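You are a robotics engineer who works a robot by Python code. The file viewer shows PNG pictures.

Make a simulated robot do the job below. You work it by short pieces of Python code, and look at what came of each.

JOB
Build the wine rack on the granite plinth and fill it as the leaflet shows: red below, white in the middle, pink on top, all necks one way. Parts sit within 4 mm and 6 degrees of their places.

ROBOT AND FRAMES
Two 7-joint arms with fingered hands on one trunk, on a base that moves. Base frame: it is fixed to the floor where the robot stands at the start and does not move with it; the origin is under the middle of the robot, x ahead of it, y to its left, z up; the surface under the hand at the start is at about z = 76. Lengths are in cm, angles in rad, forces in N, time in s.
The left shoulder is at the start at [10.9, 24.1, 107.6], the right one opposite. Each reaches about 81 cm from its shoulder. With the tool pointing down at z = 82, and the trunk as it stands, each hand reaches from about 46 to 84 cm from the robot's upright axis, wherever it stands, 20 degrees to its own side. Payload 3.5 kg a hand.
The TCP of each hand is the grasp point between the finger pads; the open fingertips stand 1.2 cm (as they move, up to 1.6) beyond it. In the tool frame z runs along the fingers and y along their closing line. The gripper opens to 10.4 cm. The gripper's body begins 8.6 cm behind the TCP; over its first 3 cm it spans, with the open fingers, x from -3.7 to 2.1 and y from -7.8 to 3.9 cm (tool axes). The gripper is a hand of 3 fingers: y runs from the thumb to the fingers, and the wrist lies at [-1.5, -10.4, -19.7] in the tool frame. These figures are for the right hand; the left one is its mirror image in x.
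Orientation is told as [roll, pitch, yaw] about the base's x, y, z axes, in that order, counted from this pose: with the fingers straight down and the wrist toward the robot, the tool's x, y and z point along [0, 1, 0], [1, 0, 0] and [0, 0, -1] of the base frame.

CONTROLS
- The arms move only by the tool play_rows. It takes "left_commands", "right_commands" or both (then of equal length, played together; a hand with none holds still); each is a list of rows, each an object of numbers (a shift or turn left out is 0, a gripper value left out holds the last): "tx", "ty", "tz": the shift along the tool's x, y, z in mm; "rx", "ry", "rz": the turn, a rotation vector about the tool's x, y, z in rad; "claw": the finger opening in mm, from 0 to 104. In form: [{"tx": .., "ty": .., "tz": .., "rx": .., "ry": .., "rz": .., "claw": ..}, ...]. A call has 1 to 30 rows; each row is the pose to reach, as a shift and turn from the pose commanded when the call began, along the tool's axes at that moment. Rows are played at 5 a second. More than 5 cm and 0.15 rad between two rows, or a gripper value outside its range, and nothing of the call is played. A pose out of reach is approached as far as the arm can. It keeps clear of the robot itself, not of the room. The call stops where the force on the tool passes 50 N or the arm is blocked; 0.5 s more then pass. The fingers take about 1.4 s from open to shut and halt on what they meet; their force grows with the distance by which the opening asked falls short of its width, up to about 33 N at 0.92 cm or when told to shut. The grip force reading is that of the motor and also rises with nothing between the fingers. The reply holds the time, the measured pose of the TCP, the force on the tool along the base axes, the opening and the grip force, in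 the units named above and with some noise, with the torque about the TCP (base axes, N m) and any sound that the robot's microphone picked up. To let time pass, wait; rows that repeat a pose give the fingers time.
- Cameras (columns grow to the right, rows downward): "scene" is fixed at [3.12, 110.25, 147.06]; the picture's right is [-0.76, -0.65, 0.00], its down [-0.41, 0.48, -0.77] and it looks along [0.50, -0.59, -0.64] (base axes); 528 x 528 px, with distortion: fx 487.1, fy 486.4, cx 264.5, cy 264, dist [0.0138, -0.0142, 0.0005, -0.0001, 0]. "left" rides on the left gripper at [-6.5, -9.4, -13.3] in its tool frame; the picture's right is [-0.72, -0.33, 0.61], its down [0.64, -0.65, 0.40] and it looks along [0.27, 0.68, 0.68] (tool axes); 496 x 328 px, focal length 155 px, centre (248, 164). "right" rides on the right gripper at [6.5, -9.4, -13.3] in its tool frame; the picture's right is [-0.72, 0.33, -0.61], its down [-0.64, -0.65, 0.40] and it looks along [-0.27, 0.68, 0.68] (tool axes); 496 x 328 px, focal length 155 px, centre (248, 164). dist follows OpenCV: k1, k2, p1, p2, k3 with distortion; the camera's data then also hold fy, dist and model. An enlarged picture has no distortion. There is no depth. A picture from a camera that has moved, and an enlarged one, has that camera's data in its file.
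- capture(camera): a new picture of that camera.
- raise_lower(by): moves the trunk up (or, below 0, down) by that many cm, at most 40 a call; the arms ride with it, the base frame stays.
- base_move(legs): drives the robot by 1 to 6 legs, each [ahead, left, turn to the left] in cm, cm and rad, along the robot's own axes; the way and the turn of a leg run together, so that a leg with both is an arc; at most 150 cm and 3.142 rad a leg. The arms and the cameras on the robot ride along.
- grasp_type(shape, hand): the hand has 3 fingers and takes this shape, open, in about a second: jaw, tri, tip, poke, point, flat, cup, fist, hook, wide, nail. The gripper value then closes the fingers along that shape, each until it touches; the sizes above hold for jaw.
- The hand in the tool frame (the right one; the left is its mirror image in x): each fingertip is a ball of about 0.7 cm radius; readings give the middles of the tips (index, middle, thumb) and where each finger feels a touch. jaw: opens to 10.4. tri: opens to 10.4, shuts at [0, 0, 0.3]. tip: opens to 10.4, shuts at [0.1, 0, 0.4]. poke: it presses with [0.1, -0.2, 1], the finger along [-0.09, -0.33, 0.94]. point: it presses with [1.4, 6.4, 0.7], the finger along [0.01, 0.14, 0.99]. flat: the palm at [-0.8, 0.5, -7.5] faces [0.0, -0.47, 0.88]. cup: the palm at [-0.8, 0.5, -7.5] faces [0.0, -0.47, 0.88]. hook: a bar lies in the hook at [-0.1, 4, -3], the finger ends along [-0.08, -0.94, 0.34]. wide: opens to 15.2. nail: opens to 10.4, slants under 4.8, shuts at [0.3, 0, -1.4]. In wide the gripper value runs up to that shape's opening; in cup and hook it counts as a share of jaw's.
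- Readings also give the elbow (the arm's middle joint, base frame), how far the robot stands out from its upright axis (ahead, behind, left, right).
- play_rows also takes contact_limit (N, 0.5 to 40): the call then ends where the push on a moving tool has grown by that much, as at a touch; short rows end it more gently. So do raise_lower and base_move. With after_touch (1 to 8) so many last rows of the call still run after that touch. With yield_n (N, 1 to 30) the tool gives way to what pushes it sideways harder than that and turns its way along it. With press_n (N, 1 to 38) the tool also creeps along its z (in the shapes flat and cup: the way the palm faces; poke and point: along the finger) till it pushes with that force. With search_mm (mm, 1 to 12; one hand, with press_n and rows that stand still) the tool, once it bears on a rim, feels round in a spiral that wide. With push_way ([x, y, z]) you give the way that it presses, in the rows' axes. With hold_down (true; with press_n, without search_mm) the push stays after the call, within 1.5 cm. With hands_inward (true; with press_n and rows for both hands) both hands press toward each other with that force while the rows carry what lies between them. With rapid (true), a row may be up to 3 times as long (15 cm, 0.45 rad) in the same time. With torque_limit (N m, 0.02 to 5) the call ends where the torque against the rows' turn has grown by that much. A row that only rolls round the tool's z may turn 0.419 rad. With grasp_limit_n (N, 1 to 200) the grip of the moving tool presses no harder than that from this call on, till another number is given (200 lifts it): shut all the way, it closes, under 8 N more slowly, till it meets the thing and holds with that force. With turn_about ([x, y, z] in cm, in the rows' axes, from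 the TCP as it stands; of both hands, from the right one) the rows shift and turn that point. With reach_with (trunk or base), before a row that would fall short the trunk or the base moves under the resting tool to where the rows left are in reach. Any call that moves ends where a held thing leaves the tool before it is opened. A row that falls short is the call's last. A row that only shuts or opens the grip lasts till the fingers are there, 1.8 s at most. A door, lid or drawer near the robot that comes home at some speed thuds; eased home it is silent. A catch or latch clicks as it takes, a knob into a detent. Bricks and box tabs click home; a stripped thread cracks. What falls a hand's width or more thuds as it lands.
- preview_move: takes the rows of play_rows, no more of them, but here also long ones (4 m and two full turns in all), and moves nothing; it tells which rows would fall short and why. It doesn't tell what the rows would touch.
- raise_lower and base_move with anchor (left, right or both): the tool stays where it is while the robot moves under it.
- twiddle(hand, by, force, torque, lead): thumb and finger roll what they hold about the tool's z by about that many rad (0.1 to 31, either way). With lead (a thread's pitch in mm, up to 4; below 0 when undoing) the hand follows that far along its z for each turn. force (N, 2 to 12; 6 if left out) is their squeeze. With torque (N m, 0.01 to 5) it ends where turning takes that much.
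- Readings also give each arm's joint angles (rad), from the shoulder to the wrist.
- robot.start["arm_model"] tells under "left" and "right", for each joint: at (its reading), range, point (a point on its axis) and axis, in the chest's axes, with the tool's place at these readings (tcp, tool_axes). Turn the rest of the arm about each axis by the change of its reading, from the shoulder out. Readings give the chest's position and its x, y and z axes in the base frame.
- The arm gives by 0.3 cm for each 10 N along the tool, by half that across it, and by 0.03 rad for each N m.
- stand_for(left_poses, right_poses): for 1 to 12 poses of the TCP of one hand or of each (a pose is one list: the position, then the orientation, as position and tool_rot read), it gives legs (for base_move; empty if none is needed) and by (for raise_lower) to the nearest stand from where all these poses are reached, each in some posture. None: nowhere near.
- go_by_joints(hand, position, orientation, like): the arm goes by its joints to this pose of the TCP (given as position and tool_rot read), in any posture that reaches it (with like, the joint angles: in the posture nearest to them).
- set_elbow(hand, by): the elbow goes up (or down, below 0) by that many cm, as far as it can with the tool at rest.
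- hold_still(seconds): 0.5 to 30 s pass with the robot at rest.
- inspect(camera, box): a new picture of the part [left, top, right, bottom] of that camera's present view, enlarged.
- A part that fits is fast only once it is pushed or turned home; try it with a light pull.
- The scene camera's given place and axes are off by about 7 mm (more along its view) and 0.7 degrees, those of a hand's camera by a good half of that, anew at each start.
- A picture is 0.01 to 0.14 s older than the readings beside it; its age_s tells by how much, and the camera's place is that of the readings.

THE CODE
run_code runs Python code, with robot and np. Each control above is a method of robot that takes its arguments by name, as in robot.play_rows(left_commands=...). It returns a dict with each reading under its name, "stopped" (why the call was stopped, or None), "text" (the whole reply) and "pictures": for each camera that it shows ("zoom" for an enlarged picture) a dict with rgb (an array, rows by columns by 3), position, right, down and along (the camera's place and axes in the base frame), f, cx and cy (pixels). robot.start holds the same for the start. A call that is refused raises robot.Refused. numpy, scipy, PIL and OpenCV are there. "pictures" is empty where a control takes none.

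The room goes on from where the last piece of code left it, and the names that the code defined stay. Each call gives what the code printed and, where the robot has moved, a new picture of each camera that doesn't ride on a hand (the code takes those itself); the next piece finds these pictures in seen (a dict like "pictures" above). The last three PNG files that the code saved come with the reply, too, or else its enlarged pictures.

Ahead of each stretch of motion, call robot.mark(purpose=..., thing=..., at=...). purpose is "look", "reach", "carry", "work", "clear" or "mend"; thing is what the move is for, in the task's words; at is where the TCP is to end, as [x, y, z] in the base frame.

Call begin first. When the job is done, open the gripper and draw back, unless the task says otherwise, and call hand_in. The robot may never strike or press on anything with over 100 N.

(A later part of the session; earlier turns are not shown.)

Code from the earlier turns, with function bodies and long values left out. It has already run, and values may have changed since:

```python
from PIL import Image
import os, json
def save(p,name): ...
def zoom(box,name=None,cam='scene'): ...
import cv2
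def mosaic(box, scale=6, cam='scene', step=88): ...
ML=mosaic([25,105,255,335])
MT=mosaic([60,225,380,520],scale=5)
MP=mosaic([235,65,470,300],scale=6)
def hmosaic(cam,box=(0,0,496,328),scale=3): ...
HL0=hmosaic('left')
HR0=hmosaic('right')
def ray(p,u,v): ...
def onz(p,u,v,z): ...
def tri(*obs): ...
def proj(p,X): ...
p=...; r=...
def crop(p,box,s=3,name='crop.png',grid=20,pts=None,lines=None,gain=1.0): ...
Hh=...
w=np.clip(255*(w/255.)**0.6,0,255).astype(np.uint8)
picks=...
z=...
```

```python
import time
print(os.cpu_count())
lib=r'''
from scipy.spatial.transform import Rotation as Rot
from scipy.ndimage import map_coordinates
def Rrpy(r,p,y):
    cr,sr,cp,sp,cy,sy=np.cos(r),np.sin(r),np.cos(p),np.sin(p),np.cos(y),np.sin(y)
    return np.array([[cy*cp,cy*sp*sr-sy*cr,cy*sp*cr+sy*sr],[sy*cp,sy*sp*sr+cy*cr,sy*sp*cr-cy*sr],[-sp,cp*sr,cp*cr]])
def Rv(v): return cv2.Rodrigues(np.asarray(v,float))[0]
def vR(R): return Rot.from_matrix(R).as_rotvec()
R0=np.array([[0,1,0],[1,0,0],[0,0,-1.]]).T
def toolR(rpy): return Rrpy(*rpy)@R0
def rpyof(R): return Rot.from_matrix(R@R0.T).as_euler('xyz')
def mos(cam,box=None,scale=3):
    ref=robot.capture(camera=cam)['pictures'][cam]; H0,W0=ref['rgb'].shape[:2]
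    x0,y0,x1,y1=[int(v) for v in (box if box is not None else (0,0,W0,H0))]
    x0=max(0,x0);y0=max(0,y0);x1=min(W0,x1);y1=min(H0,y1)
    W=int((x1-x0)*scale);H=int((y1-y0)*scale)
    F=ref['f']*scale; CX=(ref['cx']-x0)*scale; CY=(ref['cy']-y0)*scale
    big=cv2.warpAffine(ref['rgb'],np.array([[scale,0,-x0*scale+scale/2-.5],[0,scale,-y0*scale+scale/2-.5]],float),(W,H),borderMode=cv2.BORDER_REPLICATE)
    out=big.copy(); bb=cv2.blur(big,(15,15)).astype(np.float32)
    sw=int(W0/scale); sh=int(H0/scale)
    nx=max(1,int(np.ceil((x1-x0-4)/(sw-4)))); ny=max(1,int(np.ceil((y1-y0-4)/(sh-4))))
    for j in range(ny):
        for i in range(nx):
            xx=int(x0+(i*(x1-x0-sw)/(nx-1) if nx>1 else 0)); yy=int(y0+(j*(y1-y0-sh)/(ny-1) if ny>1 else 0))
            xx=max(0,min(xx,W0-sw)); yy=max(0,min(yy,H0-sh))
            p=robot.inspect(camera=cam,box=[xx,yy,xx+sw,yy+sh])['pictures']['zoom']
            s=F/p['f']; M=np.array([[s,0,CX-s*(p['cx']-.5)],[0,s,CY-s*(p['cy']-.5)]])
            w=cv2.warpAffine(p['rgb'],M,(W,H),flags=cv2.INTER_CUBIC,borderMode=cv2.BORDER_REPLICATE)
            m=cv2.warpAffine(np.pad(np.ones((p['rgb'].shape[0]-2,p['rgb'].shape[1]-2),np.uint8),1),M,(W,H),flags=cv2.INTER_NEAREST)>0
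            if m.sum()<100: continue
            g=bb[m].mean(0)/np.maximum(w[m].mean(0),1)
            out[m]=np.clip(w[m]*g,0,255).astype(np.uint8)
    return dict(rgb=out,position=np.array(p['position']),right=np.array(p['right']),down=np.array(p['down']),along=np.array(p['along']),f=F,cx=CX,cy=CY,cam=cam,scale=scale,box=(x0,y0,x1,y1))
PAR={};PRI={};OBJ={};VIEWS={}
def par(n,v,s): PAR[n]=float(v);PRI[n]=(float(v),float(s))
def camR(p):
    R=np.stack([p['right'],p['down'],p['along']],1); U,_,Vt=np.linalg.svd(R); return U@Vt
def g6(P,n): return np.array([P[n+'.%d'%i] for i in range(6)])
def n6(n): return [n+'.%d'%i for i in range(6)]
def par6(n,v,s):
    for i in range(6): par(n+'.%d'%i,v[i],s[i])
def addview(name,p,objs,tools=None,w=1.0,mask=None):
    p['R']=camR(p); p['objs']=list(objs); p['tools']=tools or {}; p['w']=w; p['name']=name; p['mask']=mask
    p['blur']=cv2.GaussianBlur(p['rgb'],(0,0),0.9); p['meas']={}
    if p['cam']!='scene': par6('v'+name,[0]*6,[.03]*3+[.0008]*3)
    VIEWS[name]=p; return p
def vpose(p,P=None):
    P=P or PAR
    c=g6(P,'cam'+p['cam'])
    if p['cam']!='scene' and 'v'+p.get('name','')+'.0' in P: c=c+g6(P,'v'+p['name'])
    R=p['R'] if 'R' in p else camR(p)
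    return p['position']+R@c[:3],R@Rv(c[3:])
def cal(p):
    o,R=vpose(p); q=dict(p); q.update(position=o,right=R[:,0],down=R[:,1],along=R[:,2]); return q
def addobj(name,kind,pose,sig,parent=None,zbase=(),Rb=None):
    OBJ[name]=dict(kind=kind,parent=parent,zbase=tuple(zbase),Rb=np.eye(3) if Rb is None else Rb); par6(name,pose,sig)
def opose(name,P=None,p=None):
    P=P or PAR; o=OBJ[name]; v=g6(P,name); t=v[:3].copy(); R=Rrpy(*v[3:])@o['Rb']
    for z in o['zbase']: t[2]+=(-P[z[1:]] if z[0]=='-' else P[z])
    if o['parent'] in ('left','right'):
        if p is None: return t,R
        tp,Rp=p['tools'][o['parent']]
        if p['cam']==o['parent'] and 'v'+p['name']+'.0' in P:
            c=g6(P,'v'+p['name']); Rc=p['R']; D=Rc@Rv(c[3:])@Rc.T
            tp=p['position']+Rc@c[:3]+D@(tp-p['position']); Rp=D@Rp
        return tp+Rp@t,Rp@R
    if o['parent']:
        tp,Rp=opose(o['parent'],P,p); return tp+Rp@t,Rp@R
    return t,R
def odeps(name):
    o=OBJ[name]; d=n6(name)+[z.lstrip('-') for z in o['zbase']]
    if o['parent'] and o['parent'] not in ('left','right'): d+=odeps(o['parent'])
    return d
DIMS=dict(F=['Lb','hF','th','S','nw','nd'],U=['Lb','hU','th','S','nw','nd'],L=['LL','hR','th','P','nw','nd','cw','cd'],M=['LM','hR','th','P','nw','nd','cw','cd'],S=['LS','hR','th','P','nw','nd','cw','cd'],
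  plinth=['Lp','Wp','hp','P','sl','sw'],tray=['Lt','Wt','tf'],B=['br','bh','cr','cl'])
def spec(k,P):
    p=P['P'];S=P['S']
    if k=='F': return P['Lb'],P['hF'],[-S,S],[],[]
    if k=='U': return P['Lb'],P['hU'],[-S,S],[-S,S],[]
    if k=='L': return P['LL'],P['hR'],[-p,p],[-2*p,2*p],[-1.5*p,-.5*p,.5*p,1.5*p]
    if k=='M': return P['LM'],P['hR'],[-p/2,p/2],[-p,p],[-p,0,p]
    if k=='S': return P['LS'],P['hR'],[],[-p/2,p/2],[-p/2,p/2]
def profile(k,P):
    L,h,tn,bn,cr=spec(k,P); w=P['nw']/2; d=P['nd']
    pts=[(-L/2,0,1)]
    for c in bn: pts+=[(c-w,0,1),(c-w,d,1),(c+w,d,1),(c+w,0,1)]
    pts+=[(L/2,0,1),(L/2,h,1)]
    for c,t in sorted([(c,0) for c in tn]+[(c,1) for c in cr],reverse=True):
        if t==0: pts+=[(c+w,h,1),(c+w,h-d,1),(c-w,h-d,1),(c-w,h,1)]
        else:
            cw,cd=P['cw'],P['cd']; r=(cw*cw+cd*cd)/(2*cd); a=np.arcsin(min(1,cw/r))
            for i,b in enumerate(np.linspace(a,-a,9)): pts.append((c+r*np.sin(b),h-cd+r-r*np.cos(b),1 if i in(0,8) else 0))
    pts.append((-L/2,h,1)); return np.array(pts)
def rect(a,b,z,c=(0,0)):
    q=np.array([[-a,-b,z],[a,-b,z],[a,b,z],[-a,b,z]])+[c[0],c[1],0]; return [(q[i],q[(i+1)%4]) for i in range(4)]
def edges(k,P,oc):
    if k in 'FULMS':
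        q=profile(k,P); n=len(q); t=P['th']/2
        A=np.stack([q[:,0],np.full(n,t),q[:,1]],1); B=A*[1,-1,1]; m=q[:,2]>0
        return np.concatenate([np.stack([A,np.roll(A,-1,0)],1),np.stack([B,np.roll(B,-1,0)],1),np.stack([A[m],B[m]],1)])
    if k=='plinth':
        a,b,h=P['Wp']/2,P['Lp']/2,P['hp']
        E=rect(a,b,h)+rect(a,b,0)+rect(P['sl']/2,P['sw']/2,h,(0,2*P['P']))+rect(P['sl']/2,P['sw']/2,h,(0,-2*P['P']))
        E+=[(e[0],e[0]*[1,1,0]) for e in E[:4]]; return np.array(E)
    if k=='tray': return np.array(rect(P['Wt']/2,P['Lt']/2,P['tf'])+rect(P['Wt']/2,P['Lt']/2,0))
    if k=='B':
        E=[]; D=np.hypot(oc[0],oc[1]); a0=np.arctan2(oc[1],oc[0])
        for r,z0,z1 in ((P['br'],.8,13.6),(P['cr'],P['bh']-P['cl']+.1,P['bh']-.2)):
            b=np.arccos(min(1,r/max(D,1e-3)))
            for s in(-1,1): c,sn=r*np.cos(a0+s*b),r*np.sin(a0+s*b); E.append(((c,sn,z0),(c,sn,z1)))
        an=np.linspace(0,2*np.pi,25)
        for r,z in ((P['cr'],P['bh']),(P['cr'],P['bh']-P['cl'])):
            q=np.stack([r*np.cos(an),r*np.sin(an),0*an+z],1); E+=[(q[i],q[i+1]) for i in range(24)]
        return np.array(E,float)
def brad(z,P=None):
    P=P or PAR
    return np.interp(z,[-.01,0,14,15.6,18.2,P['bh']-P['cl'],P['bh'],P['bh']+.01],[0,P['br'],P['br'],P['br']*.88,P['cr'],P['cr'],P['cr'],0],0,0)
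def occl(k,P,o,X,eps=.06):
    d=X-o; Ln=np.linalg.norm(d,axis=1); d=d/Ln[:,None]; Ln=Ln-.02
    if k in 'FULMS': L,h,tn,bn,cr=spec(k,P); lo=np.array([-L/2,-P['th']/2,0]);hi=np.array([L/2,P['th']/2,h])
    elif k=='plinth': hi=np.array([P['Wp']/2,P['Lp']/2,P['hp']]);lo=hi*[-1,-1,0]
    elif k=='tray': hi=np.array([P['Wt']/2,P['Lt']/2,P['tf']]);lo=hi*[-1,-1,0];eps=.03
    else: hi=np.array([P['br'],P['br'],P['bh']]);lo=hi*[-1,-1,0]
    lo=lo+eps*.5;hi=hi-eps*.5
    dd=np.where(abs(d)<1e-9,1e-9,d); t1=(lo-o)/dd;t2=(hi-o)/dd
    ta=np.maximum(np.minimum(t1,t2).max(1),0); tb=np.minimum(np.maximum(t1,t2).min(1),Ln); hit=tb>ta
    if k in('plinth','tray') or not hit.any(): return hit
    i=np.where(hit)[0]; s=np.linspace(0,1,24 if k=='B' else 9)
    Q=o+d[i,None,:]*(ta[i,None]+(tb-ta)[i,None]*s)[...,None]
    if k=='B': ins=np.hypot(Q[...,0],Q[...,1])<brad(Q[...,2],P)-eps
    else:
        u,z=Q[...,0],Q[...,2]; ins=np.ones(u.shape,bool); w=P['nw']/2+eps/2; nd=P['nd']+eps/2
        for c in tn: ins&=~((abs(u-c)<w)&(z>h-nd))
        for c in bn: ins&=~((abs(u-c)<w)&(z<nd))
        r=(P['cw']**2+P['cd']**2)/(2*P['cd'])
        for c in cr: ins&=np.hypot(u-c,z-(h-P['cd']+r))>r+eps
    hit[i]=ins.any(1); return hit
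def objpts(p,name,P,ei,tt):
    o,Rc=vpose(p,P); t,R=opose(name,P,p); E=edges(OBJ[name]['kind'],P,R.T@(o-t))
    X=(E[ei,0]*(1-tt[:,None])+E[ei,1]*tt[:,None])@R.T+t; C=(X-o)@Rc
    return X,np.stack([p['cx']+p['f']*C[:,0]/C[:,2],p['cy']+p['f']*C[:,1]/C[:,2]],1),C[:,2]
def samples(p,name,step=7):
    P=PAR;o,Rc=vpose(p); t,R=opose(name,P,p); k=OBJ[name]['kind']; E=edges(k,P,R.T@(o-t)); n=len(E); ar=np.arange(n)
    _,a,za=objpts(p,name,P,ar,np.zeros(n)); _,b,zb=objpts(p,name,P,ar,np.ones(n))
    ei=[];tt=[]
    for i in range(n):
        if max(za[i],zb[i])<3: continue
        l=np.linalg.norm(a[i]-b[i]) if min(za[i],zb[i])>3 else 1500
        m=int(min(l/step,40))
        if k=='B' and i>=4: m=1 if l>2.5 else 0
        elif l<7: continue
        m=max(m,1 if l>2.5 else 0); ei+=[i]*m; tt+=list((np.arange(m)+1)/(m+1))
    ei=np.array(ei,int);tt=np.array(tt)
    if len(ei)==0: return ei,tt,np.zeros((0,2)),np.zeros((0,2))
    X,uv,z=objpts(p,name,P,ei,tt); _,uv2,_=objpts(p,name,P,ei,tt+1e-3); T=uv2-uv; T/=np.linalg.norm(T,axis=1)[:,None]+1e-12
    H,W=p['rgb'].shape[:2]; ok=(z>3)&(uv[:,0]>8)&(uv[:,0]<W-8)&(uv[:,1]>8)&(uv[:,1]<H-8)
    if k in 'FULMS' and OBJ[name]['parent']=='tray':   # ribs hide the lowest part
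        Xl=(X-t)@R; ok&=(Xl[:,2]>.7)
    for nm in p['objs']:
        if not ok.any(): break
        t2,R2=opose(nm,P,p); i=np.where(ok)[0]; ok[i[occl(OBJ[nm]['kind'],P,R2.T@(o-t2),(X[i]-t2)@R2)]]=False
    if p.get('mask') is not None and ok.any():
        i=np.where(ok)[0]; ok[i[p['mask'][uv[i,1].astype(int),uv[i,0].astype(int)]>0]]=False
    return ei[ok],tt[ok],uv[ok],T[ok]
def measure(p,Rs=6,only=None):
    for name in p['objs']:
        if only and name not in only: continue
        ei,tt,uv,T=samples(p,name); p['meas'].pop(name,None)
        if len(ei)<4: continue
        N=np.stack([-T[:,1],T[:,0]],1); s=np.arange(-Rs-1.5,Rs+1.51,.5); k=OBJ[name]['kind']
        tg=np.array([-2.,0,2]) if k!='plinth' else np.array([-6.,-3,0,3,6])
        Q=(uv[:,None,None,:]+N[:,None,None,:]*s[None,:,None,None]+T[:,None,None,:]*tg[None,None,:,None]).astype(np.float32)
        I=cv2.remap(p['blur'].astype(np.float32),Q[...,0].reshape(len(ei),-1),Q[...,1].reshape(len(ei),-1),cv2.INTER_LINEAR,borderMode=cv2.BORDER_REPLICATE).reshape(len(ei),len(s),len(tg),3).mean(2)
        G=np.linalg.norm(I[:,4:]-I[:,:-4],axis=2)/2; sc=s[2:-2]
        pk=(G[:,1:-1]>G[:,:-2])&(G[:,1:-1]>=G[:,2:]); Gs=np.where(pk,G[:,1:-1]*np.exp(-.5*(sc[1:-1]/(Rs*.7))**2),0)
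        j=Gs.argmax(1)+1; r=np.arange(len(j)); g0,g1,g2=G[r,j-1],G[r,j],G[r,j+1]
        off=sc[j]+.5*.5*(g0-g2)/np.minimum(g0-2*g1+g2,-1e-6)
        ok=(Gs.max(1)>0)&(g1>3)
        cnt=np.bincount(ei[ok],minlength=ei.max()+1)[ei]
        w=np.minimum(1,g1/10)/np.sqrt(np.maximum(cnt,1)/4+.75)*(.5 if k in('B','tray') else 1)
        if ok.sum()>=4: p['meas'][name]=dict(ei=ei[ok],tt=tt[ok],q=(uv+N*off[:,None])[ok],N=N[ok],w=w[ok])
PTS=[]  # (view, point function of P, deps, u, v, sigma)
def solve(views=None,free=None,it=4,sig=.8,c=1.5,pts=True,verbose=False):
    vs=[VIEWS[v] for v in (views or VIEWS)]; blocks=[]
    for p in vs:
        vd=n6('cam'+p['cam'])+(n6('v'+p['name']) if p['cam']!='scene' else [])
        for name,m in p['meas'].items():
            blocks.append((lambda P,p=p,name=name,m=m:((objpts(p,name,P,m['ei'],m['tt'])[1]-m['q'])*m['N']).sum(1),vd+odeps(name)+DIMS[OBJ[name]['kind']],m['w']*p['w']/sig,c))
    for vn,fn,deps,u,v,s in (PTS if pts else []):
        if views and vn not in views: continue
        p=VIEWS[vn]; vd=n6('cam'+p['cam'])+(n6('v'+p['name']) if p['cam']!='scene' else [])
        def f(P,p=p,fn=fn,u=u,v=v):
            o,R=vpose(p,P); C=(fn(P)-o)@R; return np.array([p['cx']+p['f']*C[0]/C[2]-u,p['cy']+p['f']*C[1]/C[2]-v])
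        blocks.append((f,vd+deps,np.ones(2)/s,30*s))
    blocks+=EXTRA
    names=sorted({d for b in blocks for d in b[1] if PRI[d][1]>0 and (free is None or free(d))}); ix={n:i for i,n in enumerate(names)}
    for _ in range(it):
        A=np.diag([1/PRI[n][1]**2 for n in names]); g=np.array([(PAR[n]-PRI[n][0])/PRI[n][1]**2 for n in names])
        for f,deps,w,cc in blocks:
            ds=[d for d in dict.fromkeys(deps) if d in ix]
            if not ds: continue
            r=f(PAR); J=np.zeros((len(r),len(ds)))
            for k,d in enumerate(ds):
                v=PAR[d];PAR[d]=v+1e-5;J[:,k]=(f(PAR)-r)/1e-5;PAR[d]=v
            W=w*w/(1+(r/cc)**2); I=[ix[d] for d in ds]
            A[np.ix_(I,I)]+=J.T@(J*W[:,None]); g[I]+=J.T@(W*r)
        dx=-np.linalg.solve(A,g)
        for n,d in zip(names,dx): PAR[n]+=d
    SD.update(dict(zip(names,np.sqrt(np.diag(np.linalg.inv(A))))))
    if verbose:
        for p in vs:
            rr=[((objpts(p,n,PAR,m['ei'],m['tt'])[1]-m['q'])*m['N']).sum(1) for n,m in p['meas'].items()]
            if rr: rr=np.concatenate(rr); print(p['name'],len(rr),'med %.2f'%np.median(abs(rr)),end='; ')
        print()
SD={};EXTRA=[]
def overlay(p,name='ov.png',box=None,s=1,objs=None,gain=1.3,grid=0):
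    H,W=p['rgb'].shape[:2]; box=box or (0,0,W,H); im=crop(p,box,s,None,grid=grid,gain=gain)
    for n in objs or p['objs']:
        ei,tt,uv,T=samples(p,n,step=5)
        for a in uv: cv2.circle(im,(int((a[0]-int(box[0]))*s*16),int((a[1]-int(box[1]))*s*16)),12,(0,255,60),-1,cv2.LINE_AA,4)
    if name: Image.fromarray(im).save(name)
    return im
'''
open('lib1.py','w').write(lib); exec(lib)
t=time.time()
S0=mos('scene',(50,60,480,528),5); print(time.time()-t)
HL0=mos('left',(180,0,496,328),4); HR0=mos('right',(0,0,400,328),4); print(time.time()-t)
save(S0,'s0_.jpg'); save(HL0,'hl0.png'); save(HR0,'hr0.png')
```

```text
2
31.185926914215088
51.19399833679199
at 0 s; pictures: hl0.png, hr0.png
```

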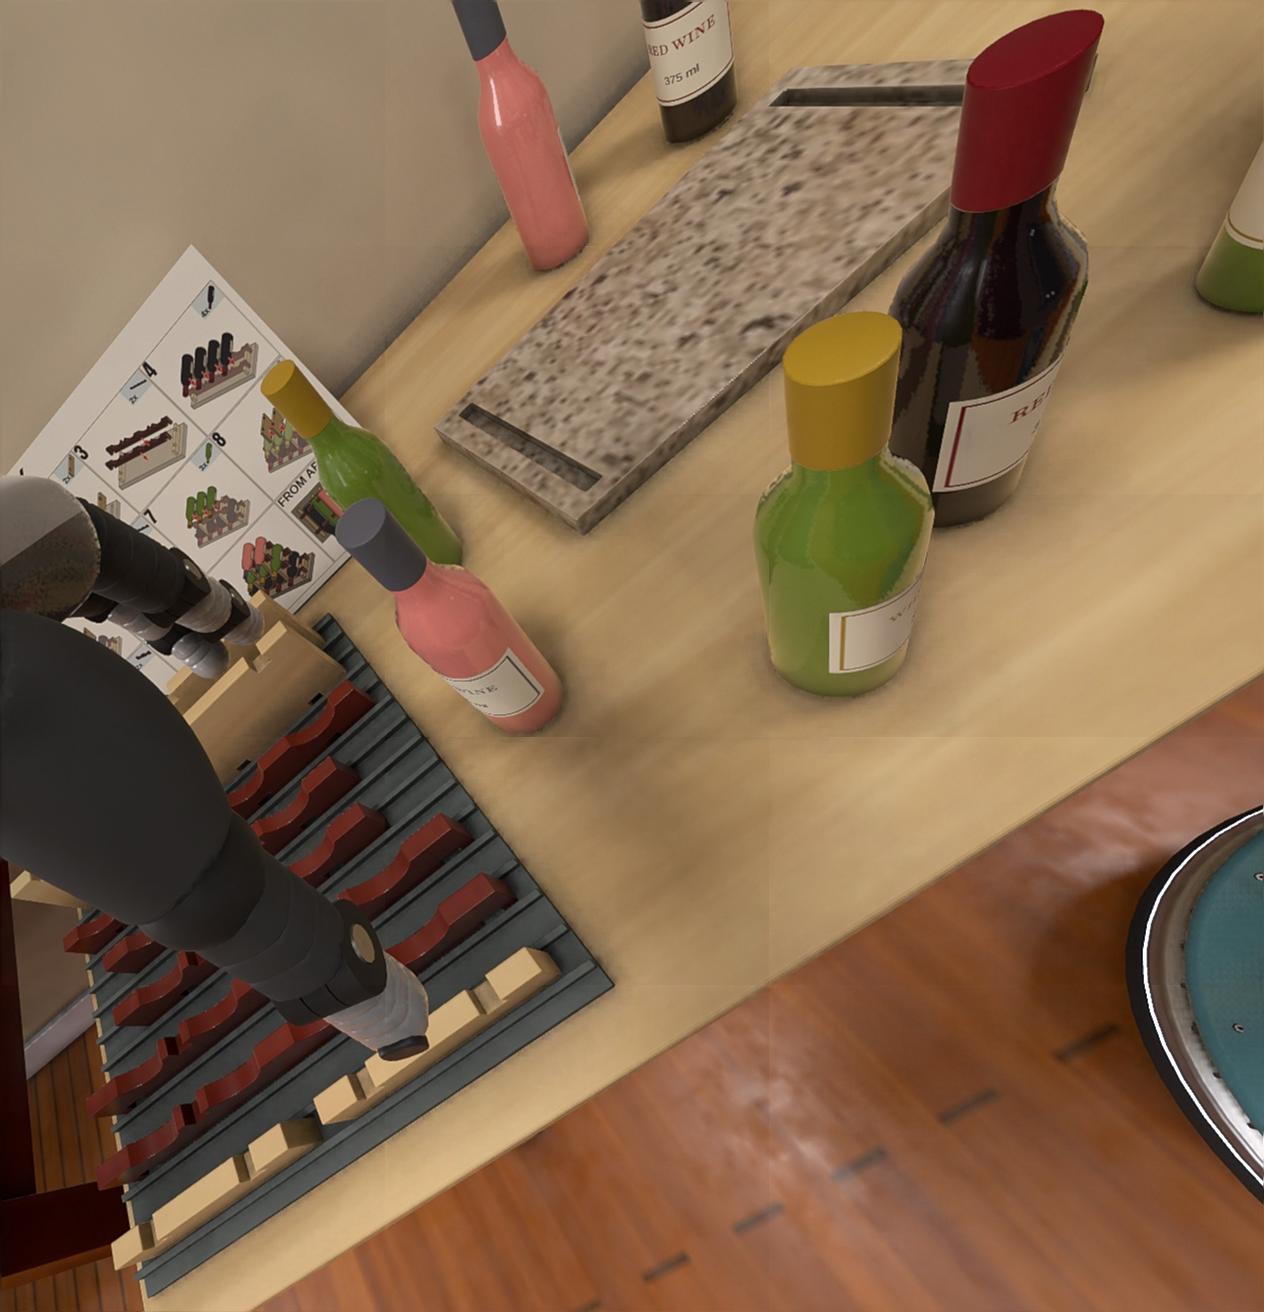

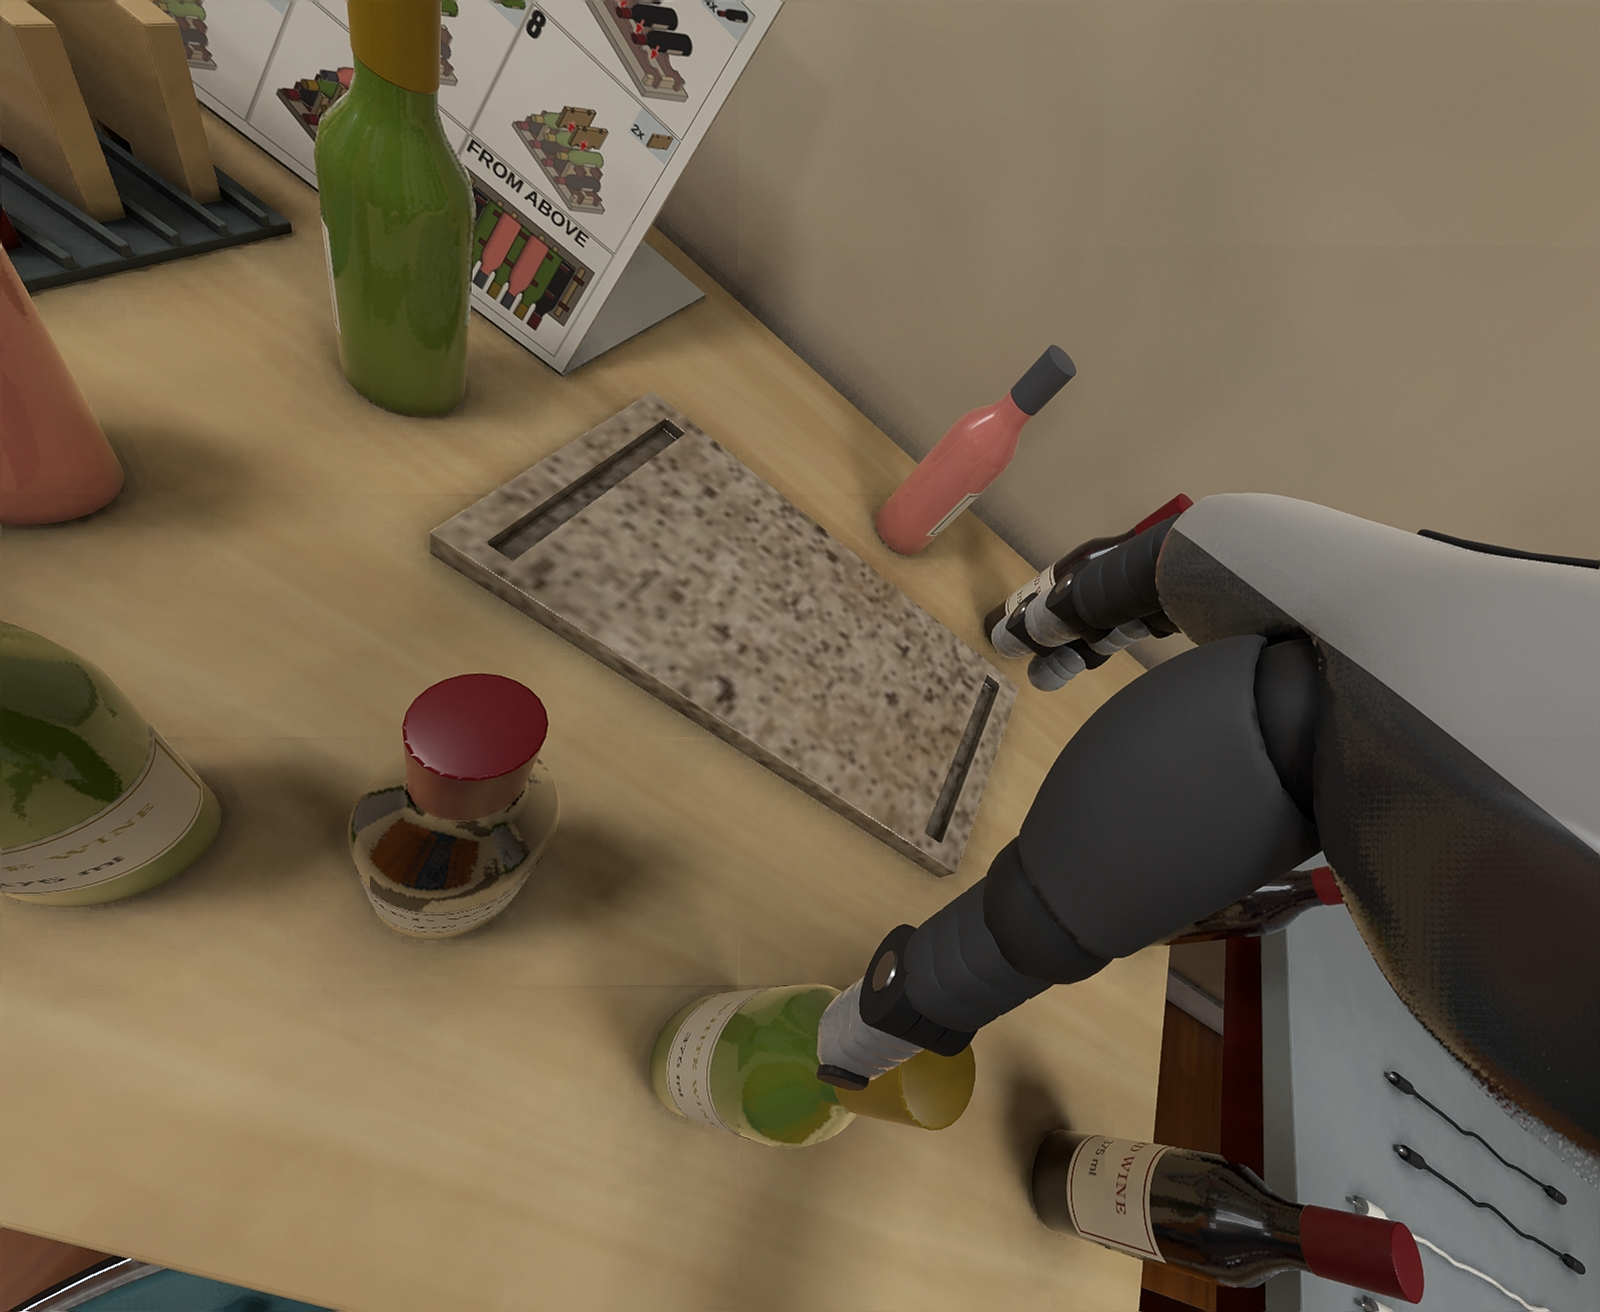

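```python
par6('camscene',[0]*6,[.6,.6,1.0,.01,.01,.01]); par6('camleft',[0]*6,[.35,.35,.45,.006,.006,.006]); par6('camright',[0]*6,[.35,.35,.45,.006,.006,.006])
for n,v,s in [('zt',76,.6),('tf',.4,.2),('Lb',17.2,1),('hF',4,.5),('hU',9.5,.5),('hR',3.8,.5),('th',1.5,.2),('S',4.85,.4),('nw',1.9,.2),('nd',1.1,.2),('LL',38.5,2),('LM',28.9,2),('LS',18.2,1),('P',8.6,.5),('cw',2.5,.3),('cd',1.3,.3),
  ('Lp',40.4,2),('Wp',20.2,1),('hp',2.2,.5),('sl',17.6,1),('sw',1.9,.3),('Lt',41.2,2),('Wt',38.4,2),('br',2.9,.3),('bh',24.2,1),('cr',1.4,.2),('cl',4.6,.4)]: par(n,v,s)
addobj('tray','tray',[46.8,70,0,0,0,.058],[3,3,0,0,0,.1],zbase=['zt'])
addobj('plinth','plinth',[66,11,0,0,0,.05],[3,3,0,0,0,.1],zbase=['zt'])
RZ90=Rrpy(0,0,np.pi/2)
TP=dict(F1=(-16.8,10.1),F2=(-16.8,-10.1),L1=(-12,0),L2=(-7.2,0),M1=(-2.4,0),M2=(2.4,0),S1=(7.2,10.1),S2=(7.2,-10.1),U1=(12,10.1),U2=(16.8,10.1),U3=(12,-10.1),U4=(16.8,-10.1))
for k,v in TP.items(): addobj(k,k[0],[v[0],v[1],0,0,0,0],[.5,.6,0,0,0,.004],parent='tray',zbase=['tf'],Rb=RZ90)
BP=dict(R1=(40.8,16),R2=(84.7,-6.5),R3=(62,-22),R4=(39,-17),W1=(64,39),W2=(38.6,24.4),W3=(42,-2),P1=(84.5,10.2),P2=(47.6,40.9))
for k,v in BP.items(): addobj(k,'B',[v[0],v[1],0,0,0,0],[8,8,0,0,0,0],zbase=['zt'])
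HM=np.array([(496,160),(455,158),(440,142),(400,138),(355,131),(315,120),(298,121),(288,130),(262,146),(246,158),(248,167),(256,167),(258,175),(268,175),(270,180),(254,206),(245,219),(220,231),(213,243),(202,256),(202,272),(220,275),(243,263),(279,243),(330,215),(340,238),(360,262),(400,292),(424,300),(424,328),(496,328)],float)
def handmask(p,extra=None,dil=2):
    H,W=p['rgb'].shape[:2]; m=np.zeros((H,W),np.uint8)
    for poly in [HM]+(extra or []):
        q=np.array(poly,float).copy()
        if p['cam']=='left': q[:,0]=496-q[:,0]
        cv2.fillPoly(m,[((q-p['box'][:2])*p['scale']).astype(np.int32)],1)
    k=int(dil*p['scale'])*2+1
    return cv2.dilate(m,np.ones((k,k),np.uint8))
ALL=['tray','plinth']+list(TP)+list(BP)
def conv(a,b,u,v): return (u-a['cx'])/a['f']*b['f']+b['cx'],(v-a['cy'])/a['f']*b['f']+b['cy']
m=np.zeros(S0['rgb'].shape[:2],np.uint8)
for poly in [[(625,600),(645,490),(780,370),(1060,240),(1080,180),(975,190),(1000,0),(1410,0),(1410,1410),(1320,1410),(1300,420),(1150,460),(1150,830),(1055,830),(1010,450),(870,470),(740,670),(660,700)]]:
    cv2.fillPoly(m,[np.array([conv(MP,S0,*q) for q in poly]).astype(np.int32)],1)
addview('S0',S0,ALL,mask=m); addview('L0',HL0,ALL,mask=handmask(HL0)); addview('R0',HR0,ALL,mask=handmask(HR0))
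def pt(view,obj,fn,u,v,s=3):
    def f(P): 
        t,R=opose(obj,P,VIEWS[view]); return t+R@np.array(fn(P),float)
    PTS.append((view,f,odeps(obj)+DIMS[OBJ[obj]['kind']],u,v,s))
PTS.clear()
for k,v in picks.items():
    for q,(su,sw,sh) in zip(v,[(1,-1,1),(1,1,1),(-1,-1,1),(-1,1,1),(1,1,0)]):
        if q: pt('S0',k,lambda P,k=k,su=su,sw=sw,sh=sh:(su*spec(k[0],P)[0]/2,sw*P['th']/2,sh*spec(k[0],P)[1]),*conv(MT,S0,*q))
pl=lambda a,b,h=1:(lambda P:(a*P['Wp']/2,b*P['Lp']/2,h*P['hp']))
slt=lambda a,b,c:(lambda P:(a*P['sl']/2,b*2*P['P']+c*P['sw']/2,P['hp']))
tr=lambda a,b:(lambda P:(a*P['Wt']/2,b*P['Lt']/2,P['tf']))
cap=lambda P:(0,0,P['bh'])
for o,f,q in [('plinth',pl(1,-1),(582,511)),('plinth',pl(-1,-1),(934,625)),('plinth',slt(1,-1,-1),(581,533)),('plinth',slt(-1,-1,-1),(888,632)),('plinth',slt(1,-1,1),(565,544)),('plinth',slt(-1,-1,1),(877,647)),
  ('P1',cap,(246,153)),('P2',cap,(529,718)),('W1',cap,(173,538)),('W2',cap,(1026,638)),('R2',cap,(466,68)),('W3',lambda P:(0,0,.3),(1160,868)),('R3',lambda P:(0,0,.3),(985,463))]: pt('S0',o,f,*conv(MP,S0,*q),s=3 if o not in('W3','R3') else 8)
for f,q in [(tr(-1,1),(873,1430)),(tr(1,1),(46,760)),(tr(-1,-1),(1553,555))]: pt('S0','tray',f,*conv(MT,S0,*q))
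for o,f,q in [('plinth',pl(1,-1),(793,67)),('plinth',pl(1,1),(436,428)),('plinth',pl(-1,1),(583,519)),('plinth',pl(-1,1,0),(583,535)),('plinth',slt(1,1,1),(458,414)),('plinth',slt(-1,1,1),(586,492)),('plinth',slt(-1,1,-1),(603,478)),('plinth',slt(1,-1,1),(769,106)),
  ('tray',tr(-1,-1),(613,984)),('tray',tr(1,-1),(329,613)),('W1',cap,(278,379)),('P2',cap,(361,524)),('W2',cap,(843,347)),('R1',cap,(1036,50))]: pt('L0',o,f,*q)
for o,f,q in [('plinth',pl(1,-1),(1018,688)),('plinth',pl(1,1),(651,393)),('plinth',pl(-1,1),(431,531)),('plinth',pl(-1,1,0),(431,553)),('plinth',pl(-1,-1),(952,871)),('plinth',slt(1,1,1),(667,419)),('plinth',slt(-1,1,1),(488,543)),('plinth',slt(-1,1,-1),(511,561)),('plinth',slt(-1,-1,-1),(941,843)),('plinth',slt(-1,-1,1),(926,832)),
  ('tray',tr(1,-1),(290,225)),('P1',cap,(1062,360)),('R1',cap,(475,726)),('W3',cap,(938,1082)),('R4',cap,(1407,1262)),('R4',lambda P:(0,0,.3),(1062,1181))]: pt('R0',o,f,*q,s=3 if o not in('W3','R4') else 6)
solve(it=8)
def show(*ns):
    for n in ns:
        if n in PAR: print(n,'%.3f±%.3f'%(PAR[n],SD.get(n,0)),end='; ')
        else: print('\n',n,np.round(g6(PAR,n)[:3],2),np.array2string(g6(PAR,n)[3:],precision=4),'sd',np.array2string(np.array([SD.get(x,0) for x in n6(n)]),precision=3),end='')
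    print()
DN=['zt','tf','Lb','hF','hU','hR','th','S','nw','nd','LL','LM','LS','P','cw','cd','Lp','Wp','hp','sl','sw','Lt','Wt','br','bh','cr','cl']
show(*DN,'camscene','camleft','camright','tray','plinth',*BP)
overlay(S0,'o1.png',s=.7); overlay(HR0,'o2.png',s=.8);
```

```text
zt 76.363±0.349; tf 0.433±0.162; Lb 17.102±0.115; hF 4.020±0.123; hU 9.510±0.110; hR 3.783±0.082; th 1.332±0.033; S 4.850±0.400; nw 1.900±0.200; nd 1.100±0.200; LL 38.410±0.250; LM 28.766±0.196; LS 18.116±0.138; P 8.544±0.075; cw 2.500±0.300; cd 1.300±0.300; Lp 39.899±0.335; Wp 19.773±0.212; hp 2.267±0.190; sl 17.166±0.176; sw 1.578±0.116; Lt 41.227±0.283; Wt 37.988±0.271; br 2.900±0.300; bh 23.876±0.217; cr 1.400±0.200; cl 4.600±0.400; 
 camscene [ 0.02 -0.24 -0.27] [-0.0034  0.0056 -0.0071] sd [0.424 0.339 0.573 0.002 0.003 0.003]
 camleft [-0.28  0.49  0.26] [-0.0055  0.0039 -0.0007] sd [0.255 0.257 0.291 0.003 0.004 0.004]
 camright [0.34 0.26 0.44] [-0.0011  0.0032 -0.001 ] sd [0.288 0.266 0.308 0.004 0.004 0.004]
 tray [46.02 69.84  0.  ] [0.     0.     0.0609] sd [0.332 0.352 0.    0.    0.    0.004]
 plinth [65.6  10.38  0.  ] [0.     0.     0.0619] sd [0.402 0.347 0.    0.    0.    0.005]
 R1 [41.3  15.65  0.  ] [0. 0. 0.] sd [0.291 0.278 0.    0.    0.    0.   ]
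 R2 [83.78 -5.98  0.  ] [0. 0. 0.] sd [0.603 0.646 0.    0.    0.    0.   ]
 R3 [ 65.37 -31.57   0.  ] [0. 0. 0.] sd [0.844 1.263 0.    0.    0.    0.   ]
 R4 [ 43.6  -29.17   0.  ] [0. 0. 0.] sd [0.435 0.763 0.    0.    0.    0.   ]
 W1 [63.02 39.62  0.  ] [0. 0. 0.] sd [0.39  0.314 0.    0.    0.    0.   ]
 W2 [37.19 26.26  0.  ] [0. 0. 0.] sd [0.294 0.27  0.    0.    0.    0.   ]
 W3 [39.94 -0.96  0.  ] [0. 0. 0.] sd [0.343 0.414 0.    0.    0.    0.   ]
 P1 [84.57  9.47  0.  ] [0. 0. 0.] sd [0.521 0.403 0.    0.    0.    0.   ]
 P2 [46.64 41.47  0.  ] [0. 0. 0.] sd [0.322 0.283 0.    0.    0.    0.   ]
at 0 s; pictures: o1.png, o2.png
```

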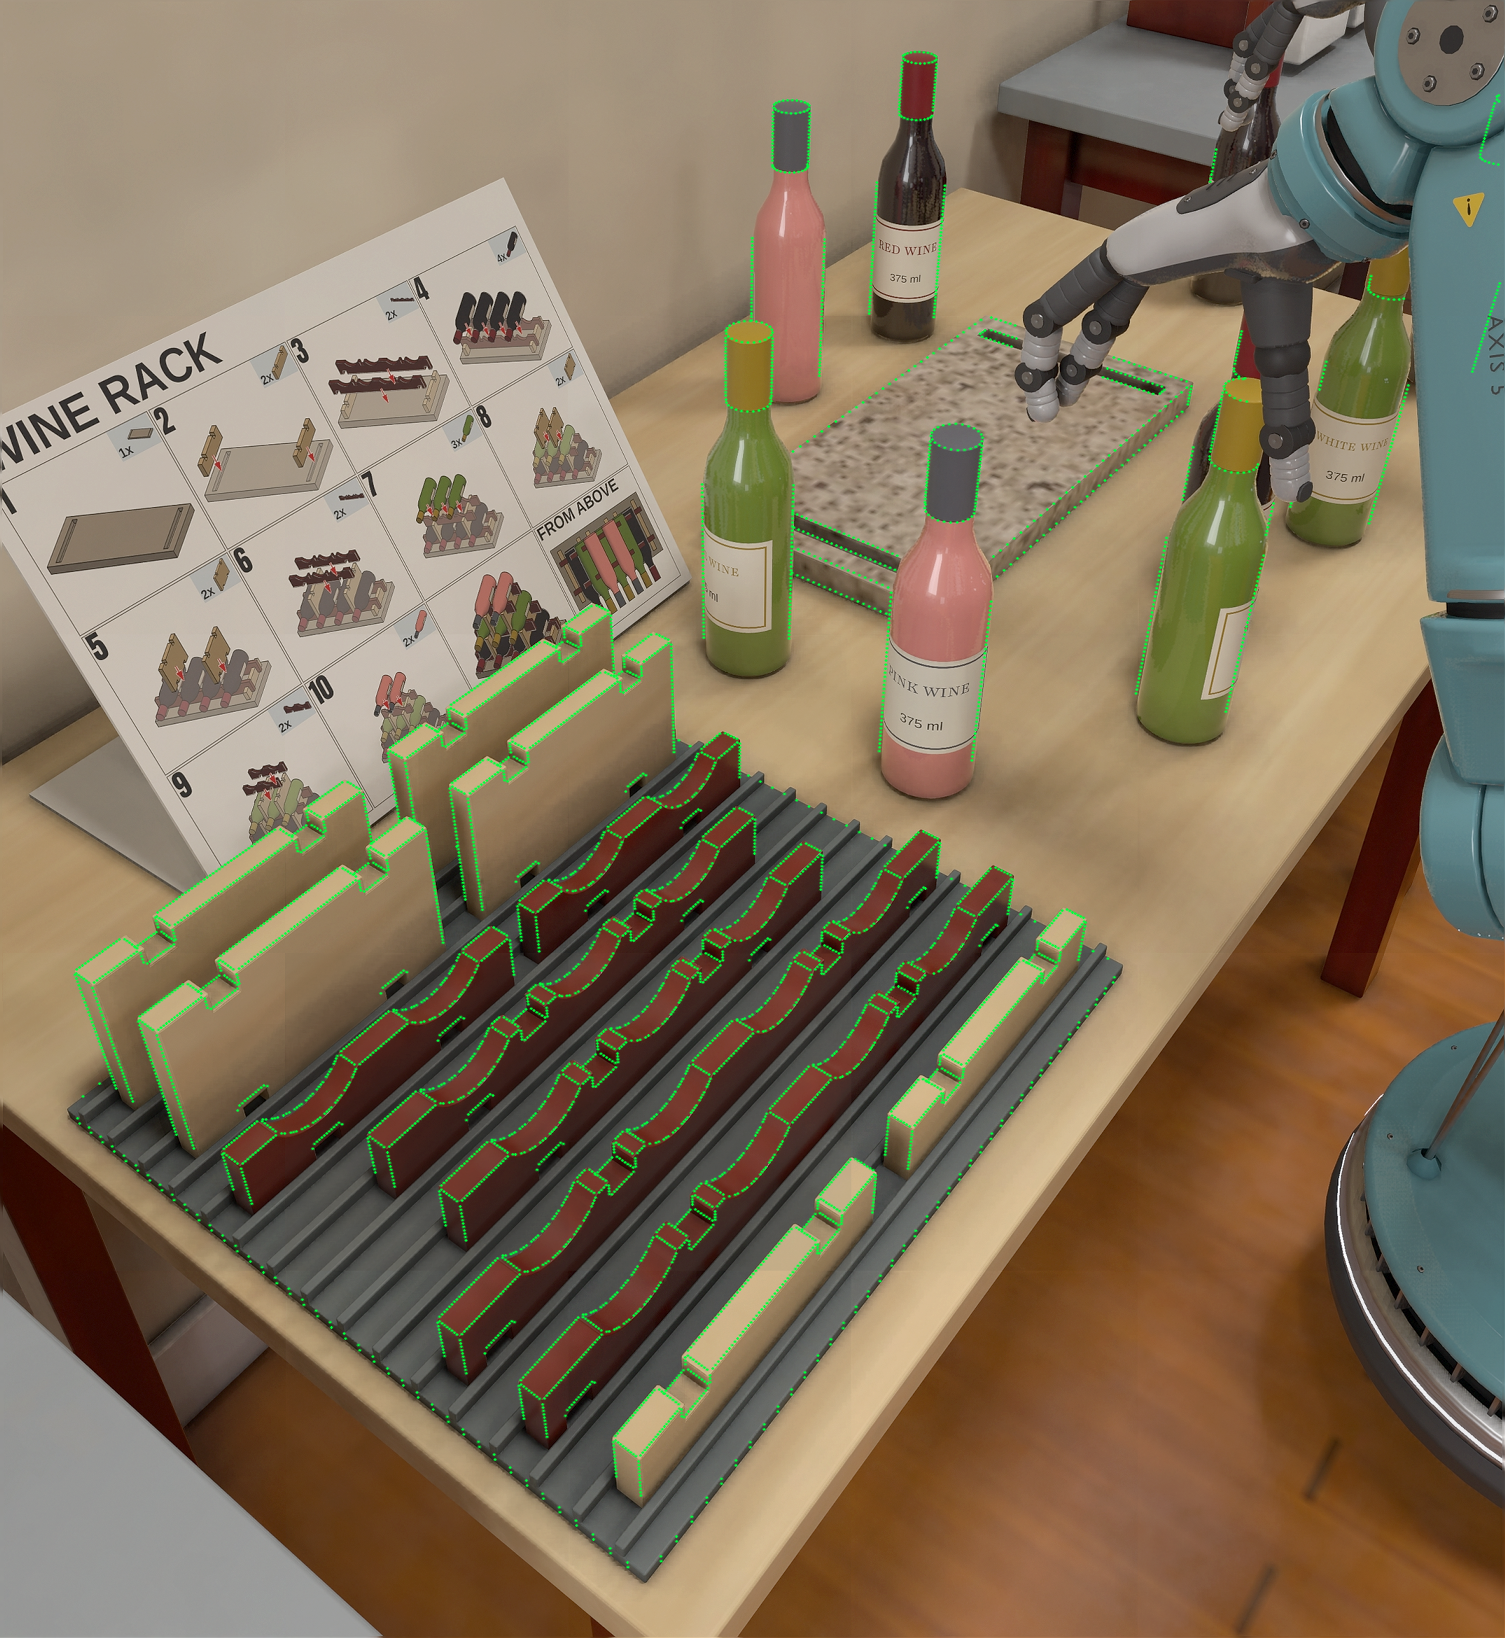

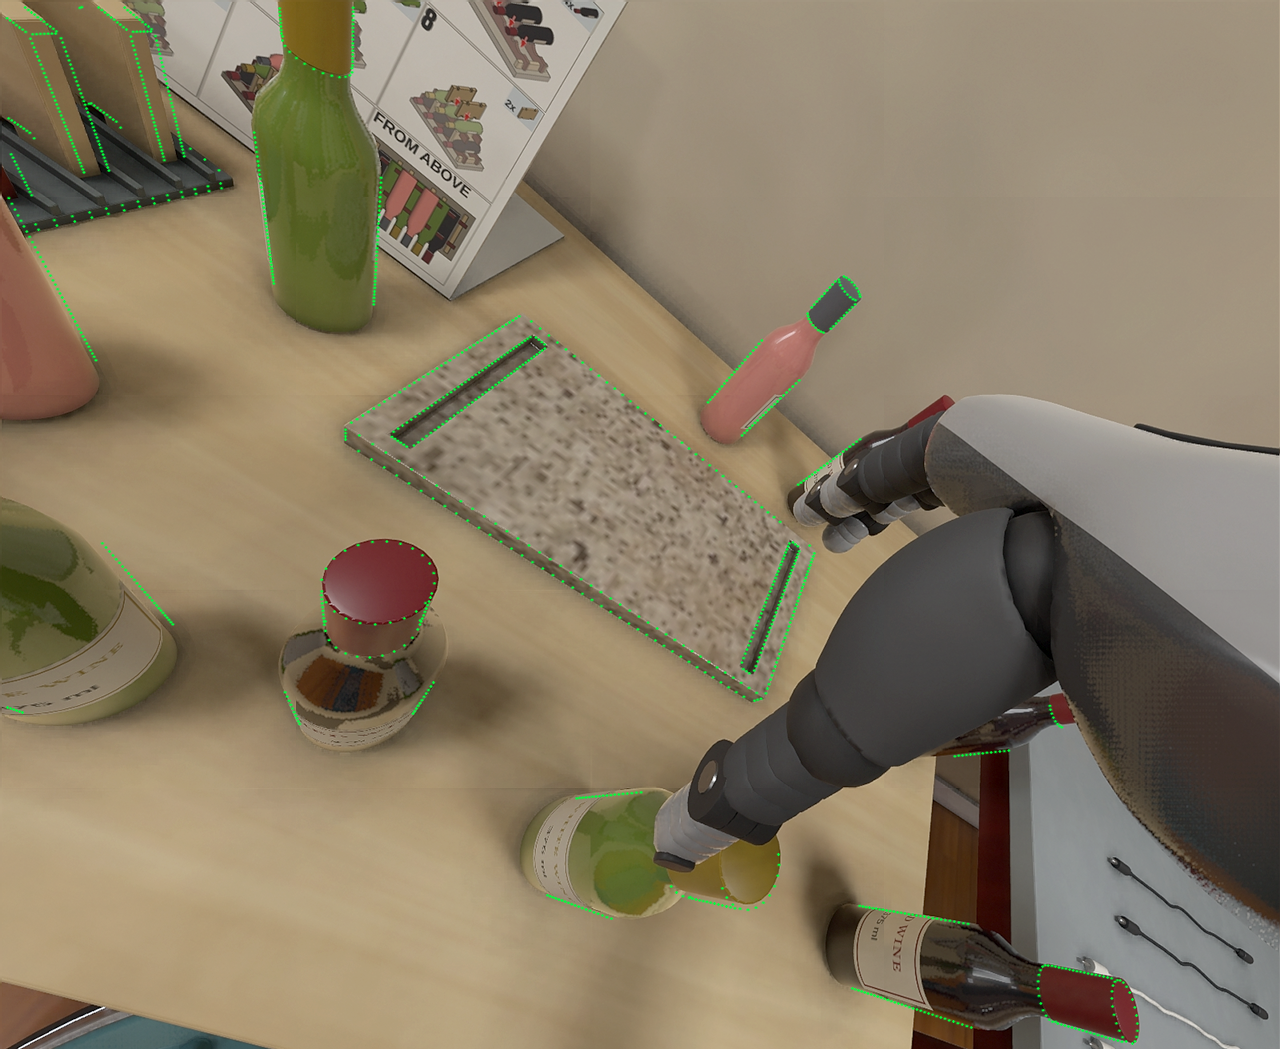

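```python
cv2.rectangle(S0['mask'],(2000,0),(2150,1400),1,-1)
t=time.time()
for Rs,c in ((8,3),(5,2),(3,1)):
    for v in VIEWS.values(): measure(v,Rs)
    solve(it=3,c=c,verbose=True,pts=Rs>5)
print(time.time()-t)
show(*DN,'camscene','camleft','camright','tray','plinth',*BP,*TP)
overlay(S0,'o1.png',box=(780,1500,1400,2200),s=1.8); overlay(HL0,'o2.png',box=(40,300,760,1312),s=1.2);
```

```text
S0 4017 med 0.50; L0 1459 med 0.62; R0 853 med 0.62; 
S0 4090 med 0.46; L0 1482 med 0.52; R0 848 med 0.55; 
S0 4078 med 0.39; L0 1475 med 0.39; R0 833 med 0.49; 
11.911263704299927
zt 76.200±0.316; tf 0.710±0.030; Lb 17.102±0.093; hF 4.178±0.030; hU 9.803±0.055; hR 4.170±0.026; th 1.369±0.008; S 4.841±0.026; nw 1.574±0.010; nd 1.214±0.009; LL 38.206±0.208; LM 28.647±0.156; LS 18.059±0.099; P 8.567±0.046; cw 2.600±0.015; cd 1.490±0.010; Lp 40.192±0.220; Wp 20.051±0.112; hp 2.329±0.027; sl 17.269±0.101; sw 1.704±0.023; Lt 41.313±0.228; Wt 38.216±0.214; br 2.881±0.018; bh 24.147±0.133; cr 1.425±0.009; cl 4.525±0.028; 
 camscene [ 0.25 -0.44 -0.47] [-0.0041  0.0017 -0.0017] sd [0.366 0.264 0.515 0.    0.003 0.002]
 camleft [-0.27  0.51  0.27] [-0.0049  0.0033 -0.0013] sd [0.234 0.235 0.272 0.002 0.002 0.002]
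 camright [0.32 0.19 0.46] [-0.001   0.0052  0.001 ] sd [0.256 0.247 0.283 0.002 0.002 0.002]
 tray [46.3  69.91  0.  ] [0.     0.     0.0591] sd [0.291 0.314 0.    0.    0.    0.004]
 plinth [65.88 10.39  0.  ] [0.     0.     0.0595] sd [0.341 0.298 0.    0.    0.    0.003]
 R1 [41.45 15.68  0.  ] [0. 0. 0.] sd [0.277 0.26  0.    0.    0.    0.   ]
 R2 [83.8  -6.01  0.  ] [0. 0. 0.] sd [0.427 0.375 0.    0.    0.    0.   ]
 R3 [ 65.5  -31.37   0.  ] [0. 0. 0.] sd [0.414 0.462 0.    0.    0.    0.   ]
 R4 [ 43.68 -29.08   0.  ] [0. 0. 0.] sd [0.357 0.428 0.    0.    0.    0.   ]
 W1 [63.1  39.58  0.  ] [0. 0. 0.] sd [0.314 0.269 0.    0.    0.    0.   ]
 W2 [37.1  26.42  0.  ] [0. 0. 0.] sd [0.264 0.242 0.    0.    0.    0.   ]
 W3 [40.2  -0.79  0.  ] [0. 0. 0.] sd [0.297 0.307 0.    0.    0.    0.   ]
 P1 [84.66  9.36  0.  ] [0. 0. 0.] sd [0.411 0.334 0.    0.    0.    0.   ]
 P2 [46.67 41.5   0.  ] [0. 0. 0.] sd [0.273 0.249 0.    0.    0.    0.   ]
 F1 [-16.59  10.08   0.  ] [ 0.      0.     -0.0001] sd [0.094 0.06  0.    0.    0.    0.001]
 F2 [-16.59 -10.08   0.  ] [ 0.  0. -0.] sd [0.095 0.061 0.    0.    0.    0.001]
 L1 [-11.84  -0.01   0.  ] [0.     0.     0.0002] sd [0.07  0.024 0.    0.    0.    0.001]
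 L2 [-7.11 -0.01  0.  ] [0.     0.     0.0001] sd [0.047 0.023 0.    0.    0.    0.001]
 M1 [-2.37 -0.01  0.  ] [0.     0.     0.0001] sd [0.03  0.022 0.    0.    0.    0.001]
 M2 [ 2.36 -0.01  0.  ] [0.     0.     0.0002] sd [0.03  0.022 0.    0.    0.    0.001]
 S1 [ 7.1  10.07  0.  ] [ 0.      0.     -0.0001] sd [0.047 0.059 0.    0.    0.    0.001]
 S2 [  7.1  -10.09   0.  ] [ 0.      0.     -0.0001] sd [0.048 0.06  0.    0.    0.    0.001]
 U1 [11.83 10.07  0.  ] [ 0.      0.     -0.0004] sd [0.07  0.059 0.    0.    0.    0.001]
 U2 [16.57 10.07  0.  ] [0.     0.     0.0007] sd [0.094 0.06  0.    0.    0.    0.001]
 U3 [ 11.84 -10.09   0.  ] [ 0.      0.     -0.0007] sd [0.071 0.06  0.    0.    0.    0.001]
 U4 [ 16.58 -10.1    0.  ] [0.     0.     0.0003] sd [0.095 0.061 0.    0.    0.    0.001]
at 0 s; pictures: o1.png, o2.png
```

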